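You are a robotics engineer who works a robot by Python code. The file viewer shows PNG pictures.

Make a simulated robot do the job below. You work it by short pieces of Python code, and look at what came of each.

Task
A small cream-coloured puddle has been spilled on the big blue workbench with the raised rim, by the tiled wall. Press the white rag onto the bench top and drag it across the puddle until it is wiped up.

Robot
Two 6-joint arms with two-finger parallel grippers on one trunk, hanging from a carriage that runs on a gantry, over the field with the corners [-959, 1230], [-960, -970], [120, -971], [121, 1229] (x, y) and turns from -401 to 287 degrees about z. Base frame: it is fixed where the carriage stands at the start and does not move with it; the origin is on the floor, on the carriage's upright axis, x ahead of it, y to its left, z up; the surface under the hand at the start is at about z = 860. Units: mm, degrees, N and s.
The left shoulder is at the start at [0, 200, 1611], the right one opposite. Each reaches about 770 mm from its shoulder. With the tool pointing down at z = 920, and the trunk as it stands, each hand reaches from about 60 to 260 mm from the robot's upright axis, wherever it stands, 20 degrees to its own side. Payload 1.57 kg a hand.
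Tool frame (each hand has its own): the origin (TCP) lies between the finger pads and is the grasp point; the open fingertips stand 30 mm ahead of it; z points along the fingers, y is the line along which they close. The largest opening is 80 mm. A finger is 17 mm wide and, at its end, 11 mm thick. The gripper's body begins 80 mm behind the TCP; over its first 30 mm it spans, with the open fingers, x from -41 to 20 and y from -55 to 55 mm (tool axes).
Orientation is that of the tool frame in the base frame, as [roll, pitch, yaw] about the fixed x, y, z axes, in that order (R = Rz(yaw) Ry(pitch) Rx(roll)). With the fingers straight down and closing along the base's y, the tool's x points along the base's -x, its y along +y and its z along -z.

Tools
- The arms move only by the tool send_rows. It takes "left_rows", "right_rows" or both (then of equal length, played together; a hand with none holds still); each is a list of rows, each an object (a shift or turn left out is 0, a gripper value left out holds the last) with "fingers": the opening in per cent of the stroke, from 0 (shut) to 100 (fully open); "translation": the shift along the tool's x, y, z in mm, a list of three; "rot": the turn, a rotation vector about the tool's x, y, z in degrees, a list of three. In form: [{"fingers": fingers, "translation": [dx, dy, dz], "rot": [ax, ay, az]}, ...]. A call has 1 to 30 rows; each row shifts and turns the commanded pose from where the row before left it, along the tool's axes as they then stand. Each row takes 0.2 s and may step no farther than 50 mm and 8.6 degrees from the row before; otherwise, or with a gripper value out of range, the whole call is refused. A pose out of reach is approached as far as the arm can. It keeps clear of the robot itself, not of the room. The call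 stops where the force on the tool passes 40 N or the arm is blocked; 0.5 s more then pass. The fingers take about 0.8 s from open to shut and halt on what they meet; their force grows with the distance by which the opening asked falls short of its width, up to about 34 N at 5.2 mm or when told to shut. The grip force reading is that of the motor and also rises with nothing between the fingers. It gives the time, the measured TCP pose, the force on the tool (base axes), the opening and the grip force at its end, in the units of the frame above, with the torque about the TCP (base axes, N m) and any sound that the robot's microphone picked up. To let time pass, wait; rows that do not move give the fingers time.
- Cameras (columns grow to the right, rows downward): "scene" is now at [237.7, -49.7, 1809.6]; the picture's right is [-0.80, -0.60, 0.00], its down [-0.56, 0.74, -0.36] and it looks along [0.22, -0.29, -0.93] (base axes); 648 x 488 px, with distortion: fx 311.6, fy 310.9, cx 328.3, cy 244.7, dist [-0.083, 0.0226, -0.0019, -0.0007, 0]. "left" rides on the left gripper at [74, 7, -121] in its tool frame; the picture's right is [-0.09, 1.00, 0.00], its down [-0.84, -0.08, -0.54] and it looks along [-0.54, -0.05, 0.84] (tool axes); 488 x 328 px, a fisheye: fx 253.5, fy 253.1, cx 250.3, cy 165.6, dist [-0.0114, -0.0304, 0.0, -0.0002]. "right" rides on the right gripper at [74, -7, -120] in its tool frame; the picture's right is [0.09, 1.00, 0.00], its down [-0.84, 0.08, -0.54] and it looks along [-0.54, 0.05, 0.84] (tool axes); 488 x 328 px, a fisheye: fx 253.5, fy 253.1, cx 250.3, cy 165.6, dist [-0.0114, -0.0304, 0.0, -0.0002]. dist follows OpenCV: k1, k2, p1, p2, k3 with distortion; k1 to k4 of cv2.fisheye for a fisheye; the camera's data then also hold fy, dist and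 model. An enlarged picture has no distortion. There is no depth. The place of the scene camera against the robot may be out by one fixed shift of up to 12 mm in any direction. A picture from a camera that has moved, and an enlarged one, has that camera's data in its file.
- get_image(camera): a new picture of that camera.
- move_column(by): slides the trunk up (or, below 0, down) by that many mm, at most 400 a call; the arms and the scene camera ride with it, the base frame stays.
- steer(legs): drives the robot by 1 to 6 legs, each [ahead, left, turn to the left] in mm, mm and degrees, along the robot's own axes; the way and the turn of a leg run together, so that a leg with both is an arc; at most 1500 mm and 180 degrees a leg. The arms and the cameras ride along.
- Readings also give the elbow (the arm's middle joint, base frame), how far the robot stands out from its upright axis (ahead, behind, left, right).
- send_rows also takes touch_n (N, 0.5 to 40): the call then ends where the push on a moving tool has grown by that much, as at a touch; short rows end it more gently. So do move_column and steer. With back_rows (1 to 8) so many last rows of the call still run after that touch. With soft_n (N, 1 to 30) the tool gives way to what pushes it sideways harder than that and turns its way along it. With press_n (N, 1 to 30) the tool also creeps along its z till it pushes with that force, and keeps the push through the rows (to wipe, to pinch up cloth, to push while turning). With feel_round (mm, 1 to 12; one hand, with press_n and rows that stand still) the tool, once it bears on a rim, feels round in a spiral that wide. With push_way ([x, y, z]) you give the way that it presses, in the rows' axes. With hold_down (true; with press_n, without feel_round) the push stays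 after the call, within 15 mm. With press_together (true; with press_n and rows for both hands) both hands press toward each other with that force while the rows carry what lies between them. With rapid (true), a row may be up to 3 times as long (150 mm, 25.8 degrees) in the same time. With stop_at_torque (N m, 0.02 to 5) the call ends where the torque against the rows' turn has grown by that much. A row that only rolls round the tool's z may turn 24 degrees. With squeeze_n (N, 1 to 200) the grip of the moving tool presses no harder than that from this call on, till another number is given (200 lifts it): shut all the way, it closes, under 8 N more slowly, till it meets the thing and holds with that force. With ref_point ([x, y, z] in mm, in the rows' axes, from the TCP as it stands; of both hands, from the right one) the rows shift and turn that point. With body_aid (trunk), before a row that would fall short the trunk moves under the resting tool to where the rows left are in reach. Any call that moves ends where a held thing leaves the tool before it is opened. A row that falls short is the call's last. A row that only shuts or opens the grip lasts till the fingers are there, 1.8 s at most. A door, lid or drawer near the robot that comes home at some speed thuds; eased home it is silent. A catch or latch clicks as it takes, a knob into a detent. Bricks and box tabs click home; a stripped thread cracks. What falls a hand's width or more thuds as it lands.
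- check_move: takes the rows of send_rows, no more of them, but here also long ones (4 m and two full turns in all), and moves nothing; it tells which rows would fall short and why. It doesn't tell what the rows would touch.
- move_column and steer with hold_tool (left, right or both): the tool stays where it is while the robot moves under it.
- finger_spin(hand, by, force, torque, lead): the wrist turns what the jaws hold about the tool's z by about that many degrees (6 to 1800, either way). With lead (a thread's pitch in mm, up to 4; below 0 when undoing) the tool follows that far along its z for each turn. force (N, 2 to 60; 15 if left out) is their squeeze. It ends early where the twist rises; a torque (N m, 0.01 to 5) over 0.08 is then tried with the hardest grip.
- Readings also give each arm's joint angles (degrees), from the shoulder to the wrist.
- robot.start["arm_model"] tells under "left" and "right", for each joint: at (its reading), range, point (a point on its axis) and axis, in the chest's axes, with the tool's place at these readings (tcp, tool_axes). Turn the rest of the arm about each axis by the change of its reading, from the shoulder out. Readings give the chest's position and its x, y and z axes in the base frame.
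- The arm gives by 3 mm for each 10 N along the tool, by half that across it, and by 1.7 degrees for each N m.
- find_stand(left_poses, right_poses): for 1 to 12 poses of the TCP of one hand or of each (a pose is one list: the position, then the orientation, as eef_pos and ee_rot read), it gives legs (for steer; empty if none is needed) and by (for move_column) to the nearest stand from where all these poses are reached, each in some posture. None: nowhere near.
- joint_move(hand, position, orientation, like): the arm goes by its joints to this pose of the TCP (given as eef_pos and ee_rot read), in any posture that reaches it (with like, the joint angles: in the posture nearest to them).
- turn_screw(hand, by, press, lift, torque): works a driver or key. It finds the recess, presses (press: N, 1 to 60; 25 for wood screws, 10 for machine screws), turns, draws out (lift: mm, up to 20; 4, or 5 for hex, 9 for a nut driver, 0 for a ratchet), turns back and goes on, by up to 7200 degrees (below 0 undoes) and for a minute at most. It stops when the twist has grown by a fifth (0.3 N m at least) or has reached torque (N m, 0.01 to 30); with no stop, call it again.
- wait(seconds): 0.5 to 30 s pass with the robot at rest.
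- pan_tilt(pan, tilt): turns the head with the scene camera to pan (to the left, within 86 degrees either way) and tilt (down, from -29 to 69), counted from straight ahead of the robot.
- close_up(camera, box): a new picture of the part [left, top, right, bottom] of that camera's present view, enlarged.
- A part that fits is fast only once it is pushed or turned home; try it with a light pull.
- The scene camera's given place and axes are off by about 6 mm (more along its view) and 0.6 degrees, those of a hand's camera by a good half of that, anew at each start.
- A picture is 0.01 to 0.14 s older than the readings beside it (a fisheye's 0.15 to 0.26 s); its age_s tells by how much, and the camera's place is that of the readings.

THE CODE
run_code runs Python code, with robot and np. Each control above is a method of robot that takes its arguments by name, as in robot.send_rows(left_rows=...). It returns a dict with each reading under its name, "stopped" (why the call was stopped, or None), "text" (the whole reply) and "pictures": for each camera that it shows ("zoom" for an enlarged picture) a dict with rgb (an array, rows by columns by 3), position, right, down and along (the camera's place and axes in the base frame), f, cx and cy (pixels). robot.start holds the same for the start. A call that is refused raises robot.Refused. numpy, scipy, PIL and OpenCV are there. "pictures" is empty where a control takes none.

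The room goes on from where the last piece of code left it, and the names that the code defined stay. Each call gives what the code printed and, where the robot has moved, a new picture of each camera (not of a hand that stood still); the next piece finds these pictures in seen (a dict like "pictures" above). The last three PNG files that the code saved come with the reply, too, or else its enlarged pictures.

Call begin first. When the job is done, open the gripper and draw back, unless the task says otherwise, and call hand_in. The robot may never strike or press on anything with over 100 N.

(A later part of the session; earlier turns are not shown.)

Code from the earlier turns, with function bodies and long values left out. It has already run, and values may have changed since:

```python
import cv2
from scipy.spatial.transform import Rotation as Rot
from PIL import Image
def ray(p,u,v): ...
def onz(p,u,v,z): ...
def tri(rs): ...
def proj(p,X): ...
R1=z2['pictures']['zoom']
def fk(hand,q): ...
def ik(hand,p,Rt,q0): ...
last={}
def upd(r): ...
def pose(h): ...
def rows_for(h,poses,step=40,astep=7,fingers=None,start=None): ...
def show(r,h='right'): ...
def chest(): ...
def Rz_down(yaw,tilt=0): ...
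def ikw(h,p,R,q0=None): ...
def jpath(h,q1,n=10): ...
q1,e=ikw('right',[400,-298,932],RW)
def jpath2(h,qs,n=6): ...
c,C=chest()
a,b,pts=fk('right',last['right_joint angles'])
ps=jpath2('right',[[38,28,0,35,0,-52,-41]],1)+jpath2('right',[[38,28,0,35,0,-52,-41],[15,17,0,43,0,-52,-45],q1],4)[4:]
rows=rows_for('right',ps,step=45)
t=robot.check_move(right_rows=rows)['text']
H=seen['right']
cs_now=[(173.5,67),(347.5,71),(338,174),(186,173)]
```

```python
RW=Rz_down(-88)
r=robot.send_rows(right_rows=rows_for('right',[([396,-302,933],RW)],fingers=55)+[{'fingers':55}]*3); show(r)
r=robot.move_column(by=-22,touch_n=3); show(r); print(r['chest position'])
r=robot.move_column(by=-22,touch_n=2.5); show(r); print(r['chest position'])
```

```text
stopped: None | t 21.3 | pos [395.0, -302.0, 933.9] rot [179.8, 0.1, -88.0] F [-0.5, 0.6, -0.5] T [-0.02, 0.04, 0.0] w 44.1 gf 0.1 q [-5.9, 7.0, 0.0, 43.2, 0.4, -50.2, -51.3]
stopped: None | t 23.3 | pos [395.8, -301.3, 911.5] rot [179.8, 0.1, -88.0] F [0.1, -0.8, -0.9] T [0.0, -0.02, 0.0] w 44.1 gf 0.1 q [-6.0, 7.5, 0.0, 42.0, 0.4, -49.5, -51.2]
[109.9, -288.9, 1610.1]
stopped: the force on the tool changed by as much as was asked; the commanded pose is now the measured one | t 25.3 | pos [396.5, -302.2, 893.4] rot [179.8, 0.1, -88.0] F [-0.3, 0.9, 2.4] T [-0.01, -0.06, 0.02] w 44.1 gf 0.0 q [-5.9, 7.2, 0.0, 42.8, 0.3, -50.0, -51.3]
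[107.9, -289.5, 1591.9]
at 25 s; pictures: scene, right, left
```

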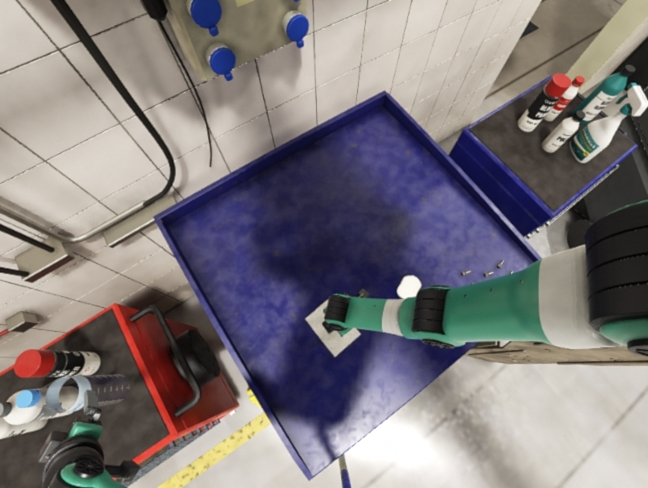

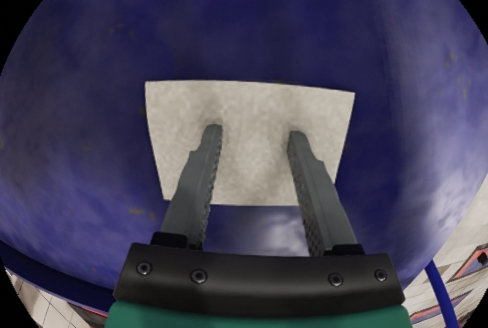

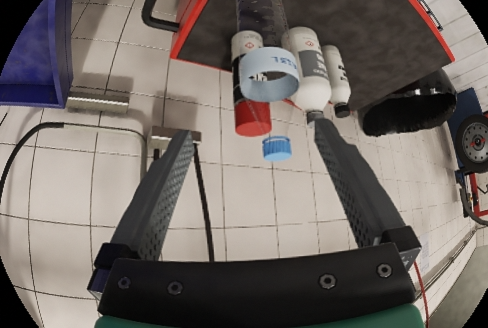

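```python
r=robot.send_rows(right_rows=[{'translation':[0,0,0]}]*6,press_n=7); show(r)
p,R=pose('right')
def drag(dxy,step=6,n=7,hold=0):
    p,R=pose('right'); d=np.array([dxy[0],dxy[1],0.]); k=int(np.ceil(np.linalg.norm(d)/step))
    rows=[{'translation':[float(a) for a in R.T@(d/k)]}]*k+[{'translation':[0,0,0]}]*hold
    for i in range(0,len(rows),30):
        r=robot.send_rows(right_rows=rows[i:i+30],press_n=n); show(r)
        if r['stopped']: break
    return r
r=drag([-7,-50],step=5); print(r['text'])
```

```text
stopped: None | t 26.6 | pos [396.7, -302.1, 893.0] rot [179.8, 0.0, -88.0] F [-2.4, -0.9, 8.4] T [0.0, 0.02, 0.04] w 44.1 gf 0.0 q [-5.9, 7.4, 0.0, 42.3, 0.3, -49.8, -51.2]
stopped: None | t 29.3 | pos [390.9, -350.8, 892.3] rot [179.9, 0.4, -88.2] F [0.3, 1.4, 8.3] T [0.05, -0.01, -0.02] w 44.1 gf 0.1 q [3.7, -0.8, 0.0, 53.1, 0.5, -52.2, -60.9]
t: 29.3
left_eef_pos: [495.1, 223.3, 1176.8]
left_ee_rot: [-179.8, 42.1, -145.0]
left_wrist_force: [-0.7, 0.0, 0.6]
left_torque: [-0.02, -0.02, 0.02]
left_grip_width: 80.1
left_gripper_force: 0.0
left_joint angles: [0.1, 41.6, 0.0, 46.1, 0.3, -45.6, -0.3]
left_elbow: [180.4, 3.9, 1386.2]
right_eef_pos: [390.9, -350.8, 892.3]
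right_ee_rot: [179.9, 0.4, -88.2]
right_wrist_force: [0.3, 1.4, 8.3]
right_torque: [0.05, -0.01, -0.02]
right_grip_width: 44.1
right_gripper_force: 0.1
right_joint angles: [3.7, -0.8, 0.0, 53.1, 0.5, -52.2, -60.9]
right_elbow: [250.0, -437.2, 1287.3]
right joints allow a turn about the tool's z of: [230.0, -110.0]
trunk travel left (down, up): [-591.0, 45.0]
robot x, y, heading: [110.1, -290.7, 35.1]
stands out: [637.0, 94.0, 263.0, 302.0]
chest position: [108.1, -289.4, 1592.0]
chest axes: [[0.8191, 0.5737, 0.0003], [-0.5737, 0.8191, 0.0], [-0.0003, -0.0002, 1.0]]
head pan, tilt: [-70.0, 68.7]
at 29 s; pictures: scene, right
```

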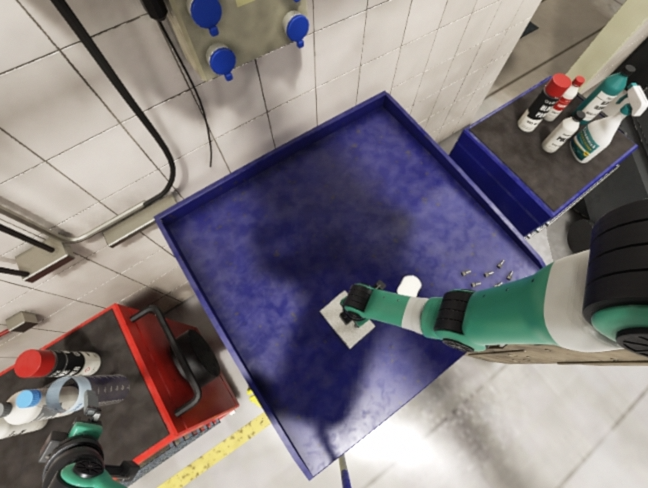

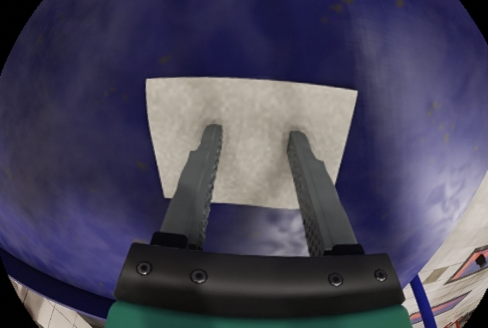

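```python
r=drag([-27,-85],step=6)
H=robot.get_image(camera='right')['pictures']['right']
def blobs(p,zz=860,thr=130,amin=30):
    g=p['rgb'].astype(int); m=((g[...,0]>thr)&(g[...,1]>thr)&(g[...,2]-g[...,0]<15)).astype(np.uint8)
    cs,_=cv2.findContours(m,cv2.RETR_EXTERNAL,cv2.CHAIN_APPROX_NONE)
    for c_ in cs:
        if cv2.contourArea(c_)<amin: continue
        W=np.array([onz(p,u,v,zz) for u,v in c_[::2,0]])
        print(cv2.boundingRect(c_),W.min(0),W.max(0))
blobs(H)
```

```text
stopped: None | t 32.8 | pos [364.2, -436.3, 892.1] rot [179.9, 0.4, -88.2] F [0.0, 1.2, 7.4] T [0.04, -0.01, 0.01] w 44.1 gf 0.1 q [28.7, -11.0, 0.0, 63.4, 0.5, -52.5, -85.9]
(42, 308, 47, 20) [751.  172.5 860. ] [1502.6  963.7  860. ]
(280, 243, 28, 13) [ 290.3 -329.1  860. ] [ 317.8 -309.2  860. ]
(289, 231, 16, 10) [ 299.3 -346.4  860. ] [ 316.  -333.6  860. ]
(400, 147, 88, 181) [-871.1 -465.8  860. ] [148.  353.2 860. ]
(145, 78, 212, 131) [ 292.5 -478.1  860. ] [ 436.2 -371.9  860. ]
(243, 0, 97, 29) [ 323.6 -534.3  860. ] [ 378.8 -508.5  860. ]
at 33 s; pictures: scene, right
```

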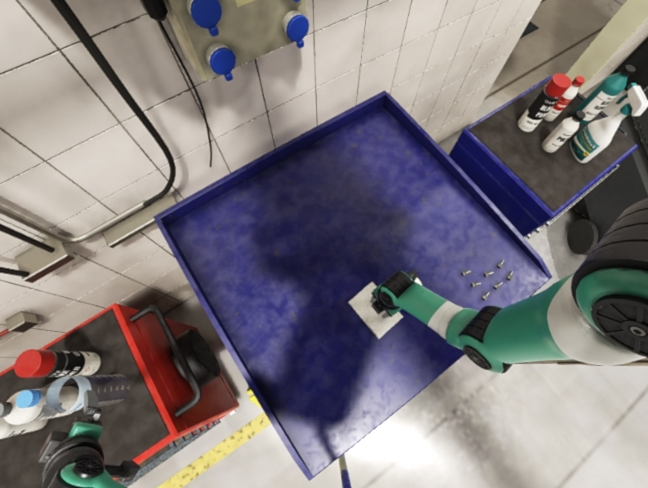

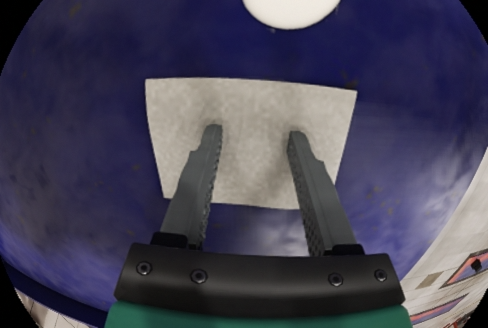

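```python
r=drag([-7,-70],step=3,n=8)
```

```text
stopped: None | t 38.0 | pos [355.6, -505.7, 894.0] rot [179.9, 0.4, -88.2] F [-0.7, 2.6, 9.0] T [0.07, 0.01, 0.0] w 44.1 gf 0.1 q [57.3, -10.7, 0.0, 63.1, 0.4, -52.7, -114.4]
at 38 s; pictures: scene, right
```

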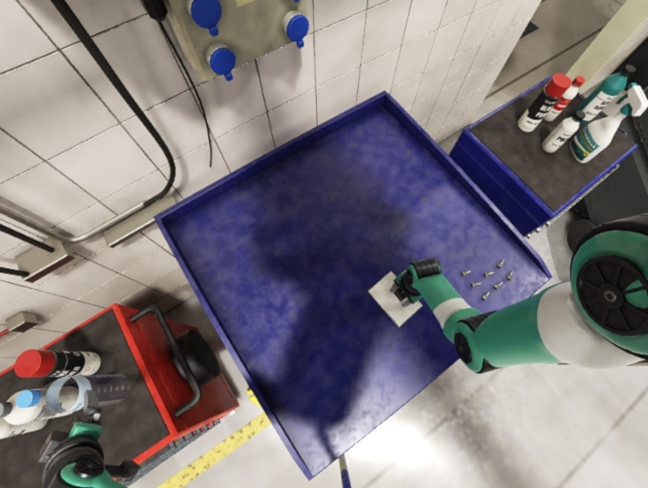

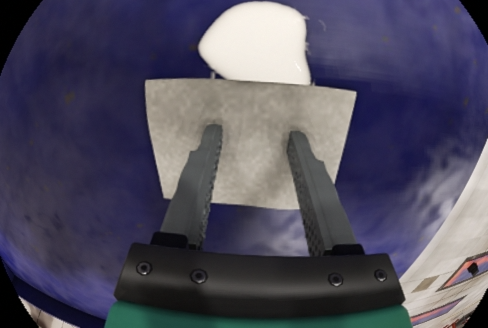

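```python
for s in [(465,273),(476,284),(486,296),(489,274),(498,286),(501,264),(510,275)]: print(onz(seen['scene'],*s,862))
r=drag([0,-65],step=2.5,n=8)
```

```text
[ 296.3 -714.4  862. ]
[ 249.8 -718.3  862. ]
[ 203.8 -717.4  862. ]
[ 248.6 -775.7  862. ]
[ 203.7 -771.5  862. ]
[ 249.  -832.4  862. ]
[ 205.9 -829.8  862. ]
stopped: None | t 43.6 | pos [355.4, -569.4, 892.6] rot [179.8, 0.4, -88.2] F [-0.2, 3.2, 8.7] T [0.08, -0.07, 0.04] w 44.1 gf 0.0 q [77.2, -4.4, 0.0, 57.0, 0.2, -53.1, -134.2]
at 44 s; pictures: scene, right
```

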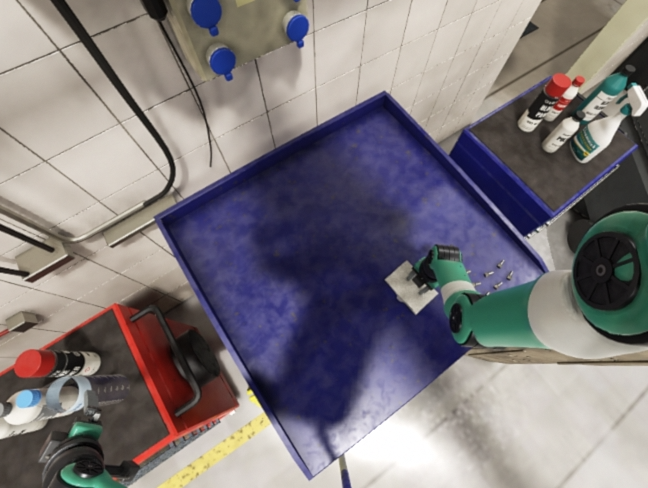

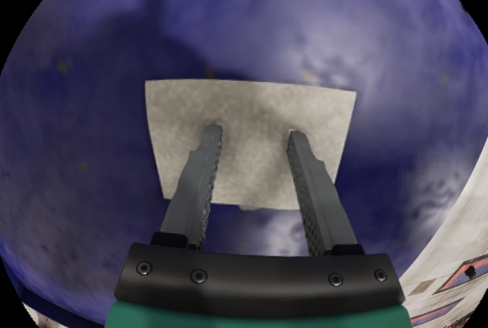

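```python
r=drag([2,-62],step=2.5,n=8)
zz=robot.close_up(camera='scene',box=[367,259,447,319])
zz=robot.close_up(camera='right',box=[190,170,330,270])
```

```text
stopped: None | t 49.1 | pos [355.8, -633.6, 893.4] rot [179.8, 0.5, -88.2] F [0.5, 3.5, 10.8] T [0.07, -0.03, -0.01] w 44.1 gf 0.1 q [88.8, 6.3, 0.0, 43.8, 0.1, -50.6, -145.8]
at 49 s; pictures: scene, right, 054_zoom.png, 055_zoom.png
```

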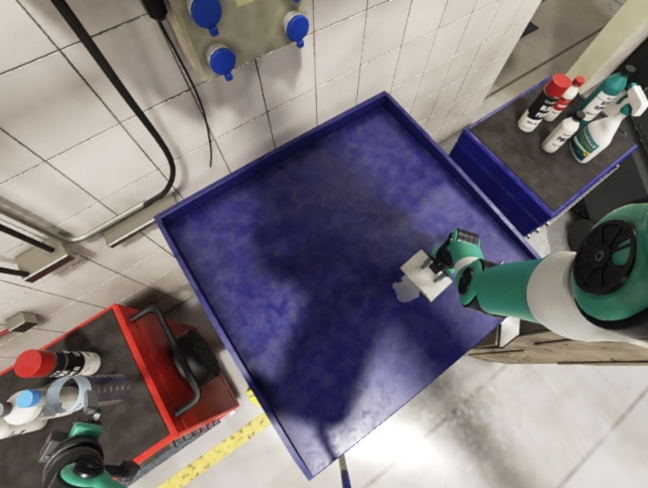

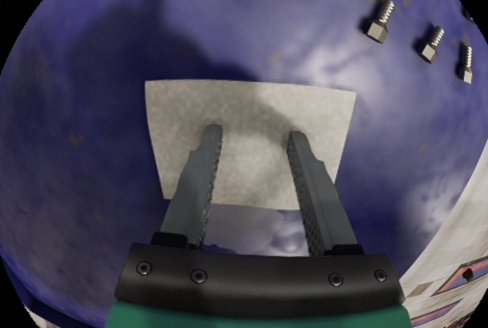

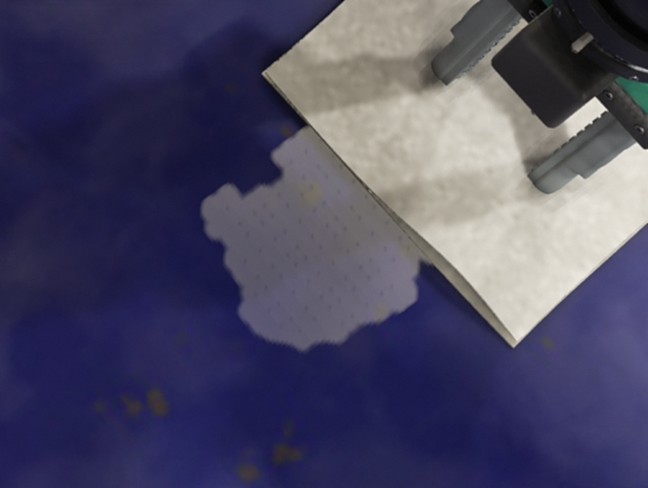

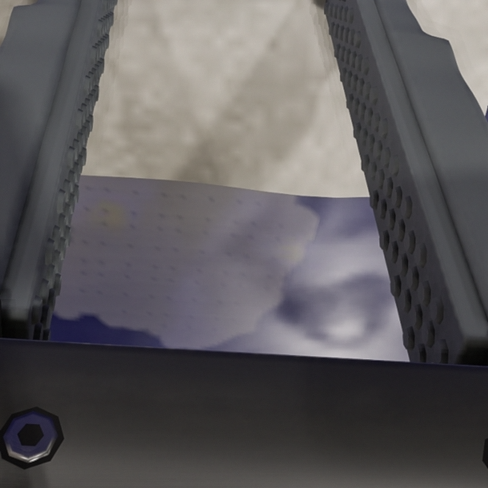

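```python
r=drag([2,90],step=3,n=9)
r=drag([0,75],step=3,n=9)
```

```text
stopped: None | t 55.7 | pos [361.4, -549.4, 893.5] rot [179.8, -0.1, -88.0] F [-0.6, -3.2, 10.1] T [-0.1, 0.01, 0.01] w 44.1 gf 0.0 q [69.6, -6.2, 0.0, 58.8, -0.2, -52.7, -126.5]
stopped: None | t 56.3 | pos [361.5, -545.6, 893.2] rot [179.8, 0.0, -88.1] F [-0.3, -2.2, 9.6] T [-0.09, -0.02, -0.01] w 44.1 gf 0.0 q [69.0, -6.5, 0.0, 59.1, -0.2, -52.7, -125.9]
stopped: None | t 61.9 | pos [360.0, -470.7, 893.1] rot [179.8, 0.0, -88.0] F [0.3, -2.4, 7.4] T [-0.09, -0.02, 0.0] w 44.1 gf 0.0 q [42.1, -11.6, 0.0, 63.9, -0.1, -52.4, -99.0]
at 62 s; pictures: scene, right
```

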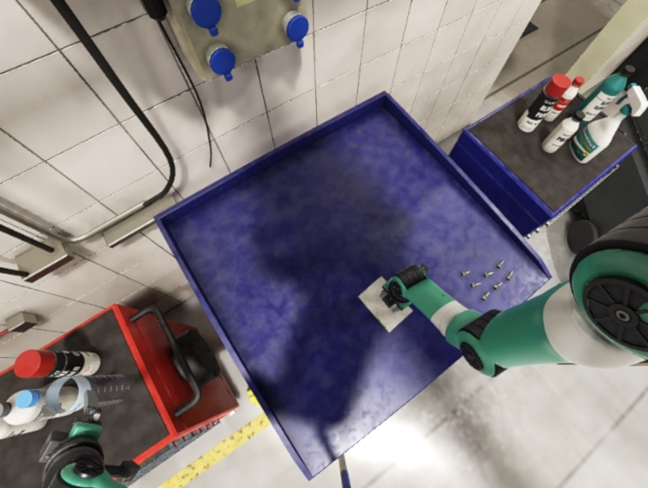

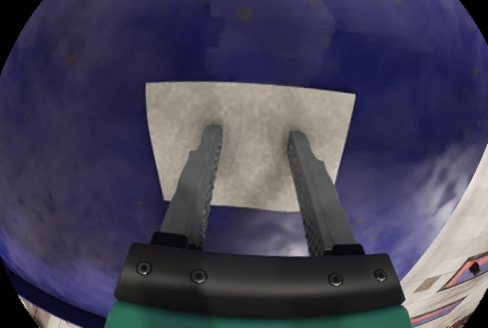

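```python
def drag_to(x,y,step=3,n=9):
    p,_=pose('right'); d=np.array([x,y])-p[:2]; k=int(np.ceil(np.linalg.norm(d)/step/29))
    for i in range(k):
        p,_=pose('right'); r=drag((np.array([x,y])-p[:2])/(k-i),step=step*1.02,n=n)
        if r['stopped']: break
    return r
r=drag_to(360,-634)
zz=robot.close_up(camera='scene',box=[367,259,447,319])
```

```text
stopped: None | t 67.7 | pos [360.5, -548.4, 892.2] rot [179.9, 0.4, -88.0] F [-0.5, 3.2, 8.2] T [0.07, -0.04, 0.01] w 44.1 gf 0.0 q [70.5, -6.1, 0.0, 58.8, 0.3, -53.1, -127.6]
stopped: None | t 73.9 | pos [360.7, -637.2, 893.0] rot [179.9, 0.4, -88.0] F [0.1, 2.4, 10.5] T [0.08, -0.05, 0.01] w 44.1 gf 0.0 q [88.5, 7.6, 0.0, 42.0, 0.1, -50.0, -145.5]
at 74 s; pictures: scene, right, 063_zoom.png
```

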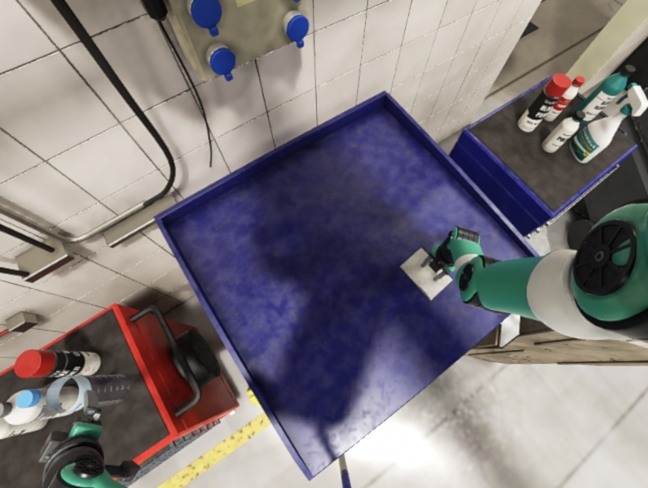

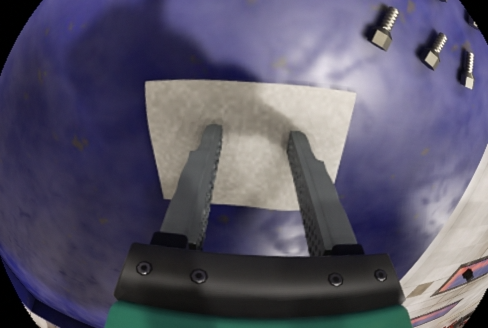

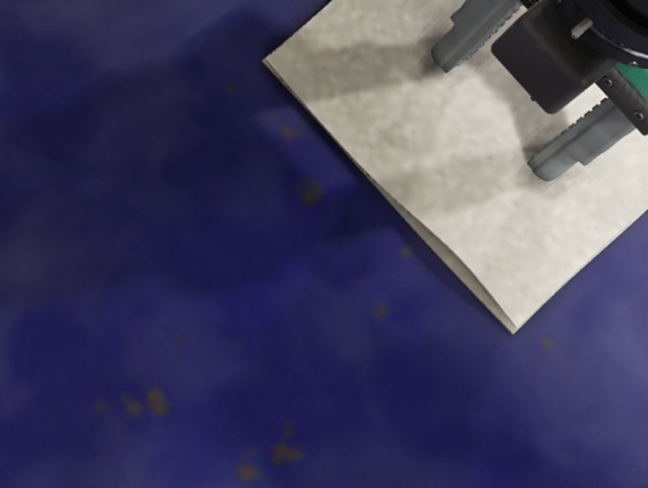

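```python
for x,y in [(378,-632),(378,-465),(345,-465),(345,-625),(360,-630),(360,-455)]:
    r=drag_to(x,y,step=4,n=9)
    if r['stopped']: break
zz=robot.close_up(camera='right',box=[170,0,360,100])
```

```text
stopped: None | t 75.5 | pos [377.6, -633.4, 892.8] rot [179.8, 0.1, -88.1] F [-2.5, 0.1, 10.2] T [-0.01, 0.0, -0.02] w 43.9 gf 0.1 q [84.4, 9.5, 0.0, 39.1, -0.2, -48.9, -141.3]
stopped: None | t 80.2 | pos [378.7, -550.6, 892.8] rot [179.9, -0.2, -88.1] F [0.0, -2.4, 9.5] T [-0.09, 0.0, 0.01] w 43.8 gf 0.1 q [67.1, -3.4, 0.0, 55.8, -0.2, -52.5, -123.9]
stopped: None | t 84.8 | pos [377.1, -464.4, 892.4] rot [179.9, -0.1, -88.0] F [-0.5, -4.2, 11.0] T [-0.12, -0.05, -0.04] w 43.8 gf 0.0 q [38.6, -8.8, 0.0, 61.3, -0.1, -52.7, -95.5]
stopped: None | t 86.9 | pos [347.6, -463.0, 893.2] rot [-179.9, 0.2, -88.2] F [2.7, -0.2, 9.9] T [-0.02, 0.02, 0.01] w 43.6 gf 0.1 q [39.6, -14.1, 0.0, 65.8, 0.2, -51.6, -96.7]
stopped: None | t 91.5 | pos [343.1, -542.0, 892.7] rot [179.8, 0.4, -88.1] F [-0.1, 3.1, 8.9] T [0.04, -0.06, -0.01] w 44.2 gf 0.1 q [72.1, -9.5, 0.0, 62.1, 0.3, -53.0, -129.1]
stopped: None | t 96.2 | pos [346.4, -624.4, 892.4] rot [179.8, 0.4, -88.1] F [-0.3, 3.2, 10.4] T [0.08, -0.03, 0.02] w 44.2 gf 0.1 q [89.9, 3.0, 0.0, 48.3, 0.1, -51.8, -146.9]
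stopped: None | t 97.6 | pos [358.8, -631.1, 892.4] rot [179.7, 0.3, -88.0] F [-2.4, 1.4, 9.8] T [0.01, -0.05, -0.02] w 44.0 gf 0.1 q [87.9, 6.1, 0.0, 44.1, -0.1, -50.6, -144.8]
stopped: None | t 102.5 | pos [362.0, -547.9, 892.7] rot [179.9, -0.2, -88.1] F [0.3, -3.0, 9.9] T [-0.1, -0.02, 0.01] w 44.0 gf 0.1 q [68.6, -6.4, 0.0, 59.0, -0.2, -52.7, -125.4]
stopped: None | t 107.6 | pos [357.8, -454.0, 893.3] rot [179.9, -0.1, -88.1] F [0.4, -3.0, 10.5] T [-0.11, -0.02, 0.03] w 44.0 gf 0.0 q [34.7, -12.1, 0.0, 64.2, -0.1, -52.2, -91.6]
at 108 s; pictures: scene, right, 074_zoom.png
```

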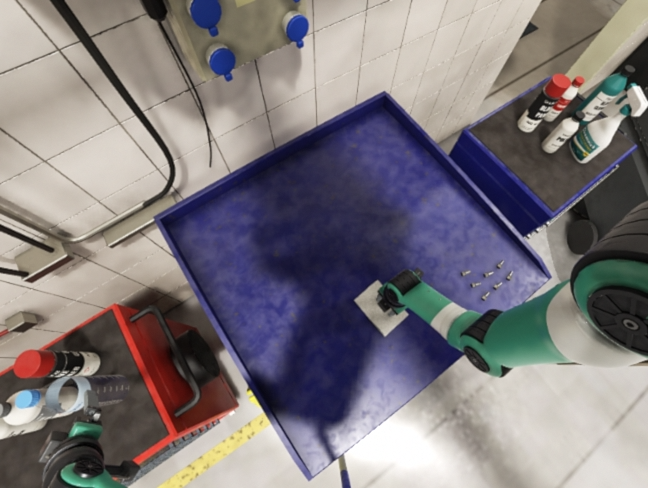

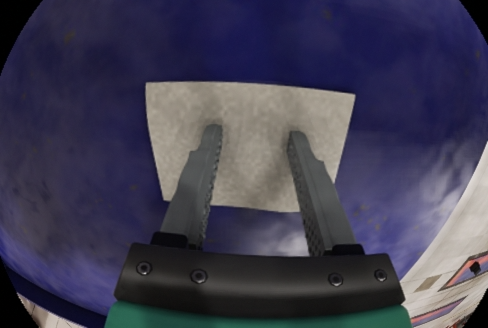

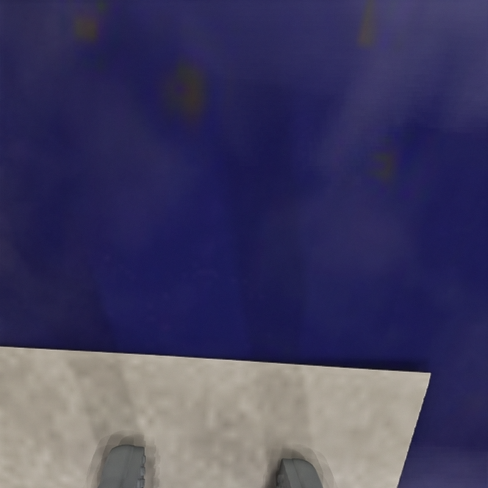

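```python
r=drag_to(395,-302,step=5,n=7)
r=robot.move_column(by=40); show(r); print(r['chest position'])
r=robot.send_rows(right_rows=[{'fingers':100}]*4); show(r)
```

```text
stopped: None | t 111.3 | pos [375.0, -377.5, 892.6] rot [179.8, 0.1, -88.0] F [-0.4, -2.5, 4.8] T [-0.05, -0.01, -0.04] w 44.0 gf 0.0 q [8.4, -5.7, 0.0, 58.5, 0.1, -53.0, -65.4]
stopped: None | t 115.0 | pos [395.2, -300.7, 892.3] rot [179.8, 0.1, -88.1] F [0.1, -3.0, 5.7] T [-0.03, 0.02, 0.02] w 44.0 gf 0.1 q [-6.5, 7.5, 0.0, 42.1, 0.2, -49.8, -50.5]
stopped: None | t 116.0 | pos [396.0, -298.8, 930.0] rot [179.7, 0.2, -88.1] F [-0.6, -0.2, 0.9] T [0.0, -0.01, 0.0] w 44.0 gf 0.1 q [-6.5, 7.9, 0.0, 40.9, 0.4, -48.9, -50.7]
[109.9, -289.1, 1631.3]
stopped: None | t 117.4 | pos [396.1, -298.7, 930.1] rot [179.7, 0.2, -88.1] F [-0.1, -0.3, 0.5] T [-0.01, -0.01, 0.0] w 80.1 gf 0.1 q [-6.5, 7.9, 0.0, 41.1, 0.4, -49.0, -50.7]
at 117 s; pictures: scene, right, left
```

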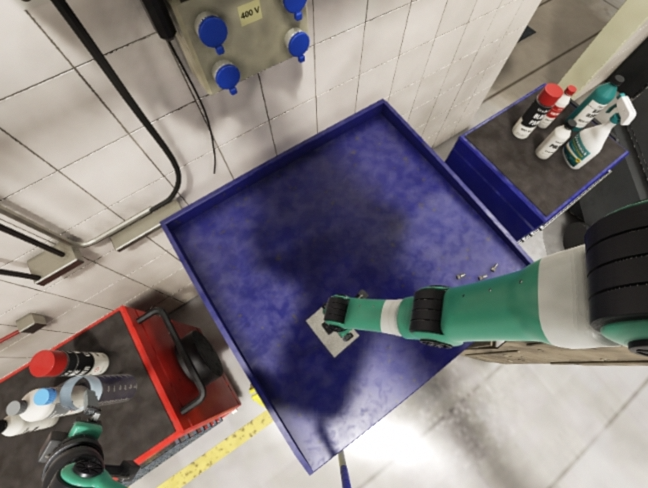

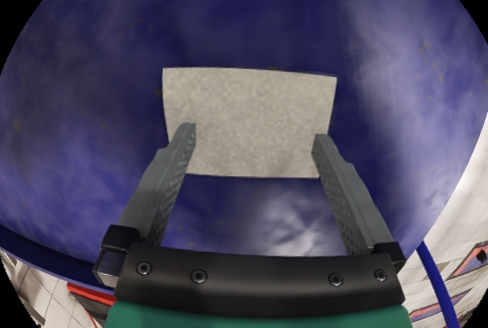

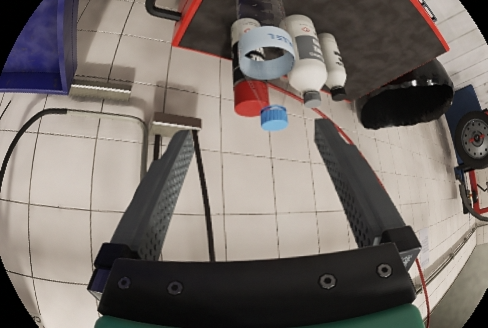

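```python
ps=jpath2('right',[[10,20,0,45,0,-50,-45],[40,30,0,42,0,-52,-40]],5)
print([p for p,R in ps])
rows=rows_for('right',ps,step=45)
t=robot.check_move(right_rows=rows)['text']; print(len(rows),t)
if 'every row' in t:
    r=robot.send_rows(right_rows=rows); show(r)
    A=robot.close_up(camera='scene',box=[290,230,520,385])['pictures']['zoom']
    B=robot.close_up(camera='scene',box=[360,245,460,320])['pictures']['zoom']
    C_=robot.close_up(camera='scene',box=[330,280,410,340])['pictures']['zoom']
```

```text
[array([ 431.4, -288.4,  944.1]), array([ 467.9, -281.8,  958.4]), array([ 505.2, -279.3,  974.4]), array([ 542.6, -281. ,  992. ]), array([ 579.8, -286.8, 1011.1]), array([ 610.7, -319.6, 1021.9]), array([ 638.1, -357.1, 1033.2]), array([ 661.4, -398.9, 1045. ]), array([ 679.9, -444.6, 1057.2]), array([ 693.2, -493.6, 1069.8])]
15 every row is in reach
stopped: None | t 121.0 | pos [692.5, -493.7, 1070.8] rot [-166.7, 15.4, -143.1] F [1.0, 0.2, -0.2] T [-0.03, 0.01, 0.01] w 80.1 gf 0.0 q [40.1, 29.4, 0.0, 43.4, 0.1, -52.7, -40.2]
at 121 s; pictures: scene, right, 083_zoom.png, 084_zoom.png, 085_zoom.png
```

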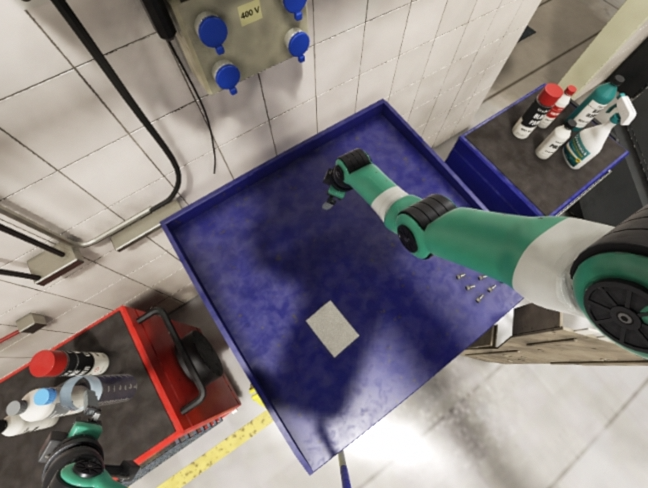

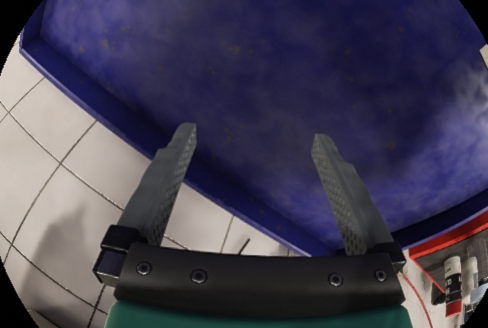

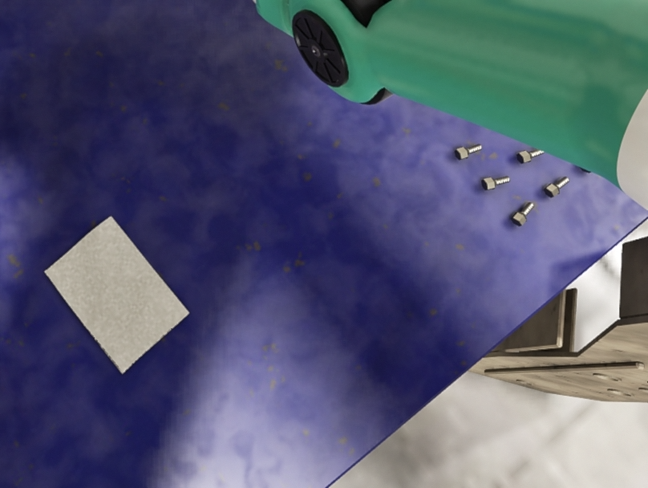

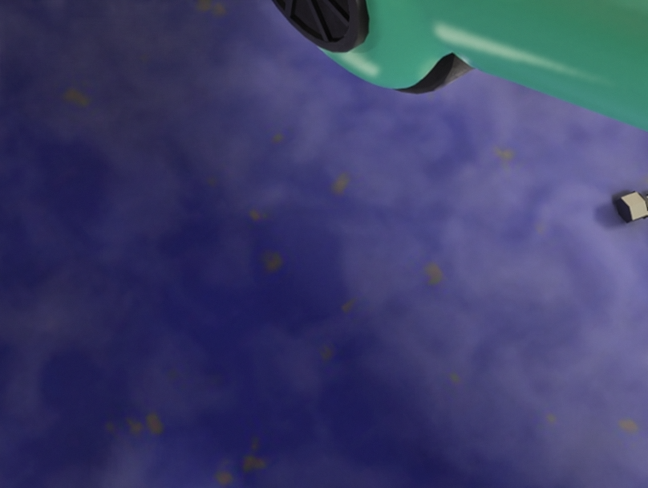

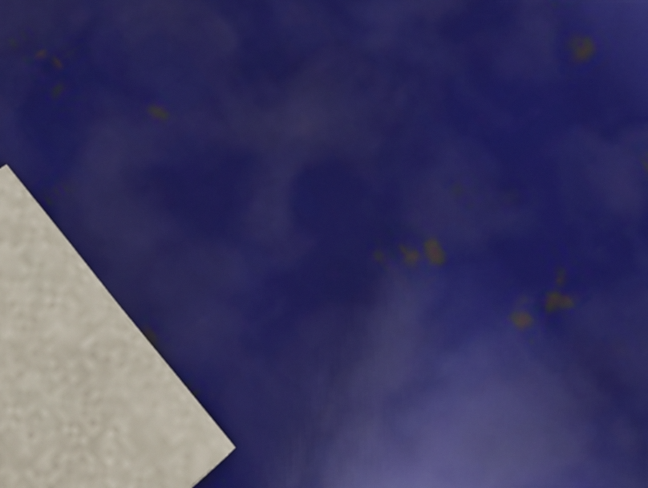

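```python
g=B['rgb'][...,1].astype(float); g=cv2.GaussianBlur(g,(0,0),1.2); hp=g-cv2.GaussianBlur(g,(0,0),25)
im=np.clip(128+hp*10,0,255).astype(np.uint8); im=cv2.cvtColor(im,cv2.COLOR_GRAY2RGB)
q=proj(B,[[320,-495,858],[405,-495,858],[405,-590,858],[320,-590,858]]).astype(np.int32)
cv2.polylines(im,[q],True,(255,0,0),1); Image.fromarray(im).save('hp.png')
robot.pan_tilt(pan=-86,tilt=69)
blobs(A,zz=860,amin=1500)
```

```text
(329, 323, 319, 165) [ -71.9 -741.8  860. ] [ 117.3 -349.   860. ]
(565, 219, 83, 133) [  60.5 -830.7  860. ] [ 118.4 -654.7  860. ]
(45, 217, 144, 156) [ 329.7 -333.3  860. ] [ 476.3 -227.4  860. ]
(617, 89, 31, 121) [ 126.7 -952.6  860. ] [ 227.4 -833.6  860. ]
at 122 s; pictures: scene, hp.png
```

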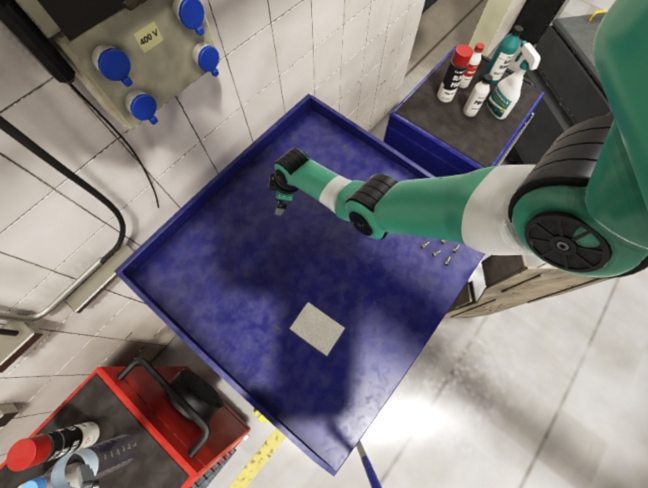

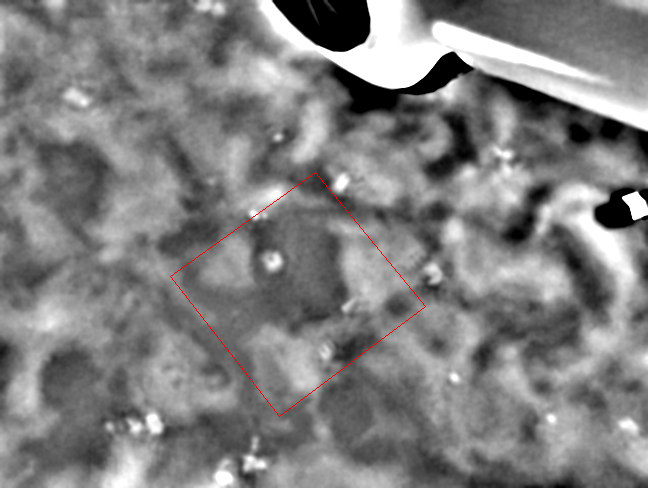

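Request:
hand_in()

```text
Handed in.
```

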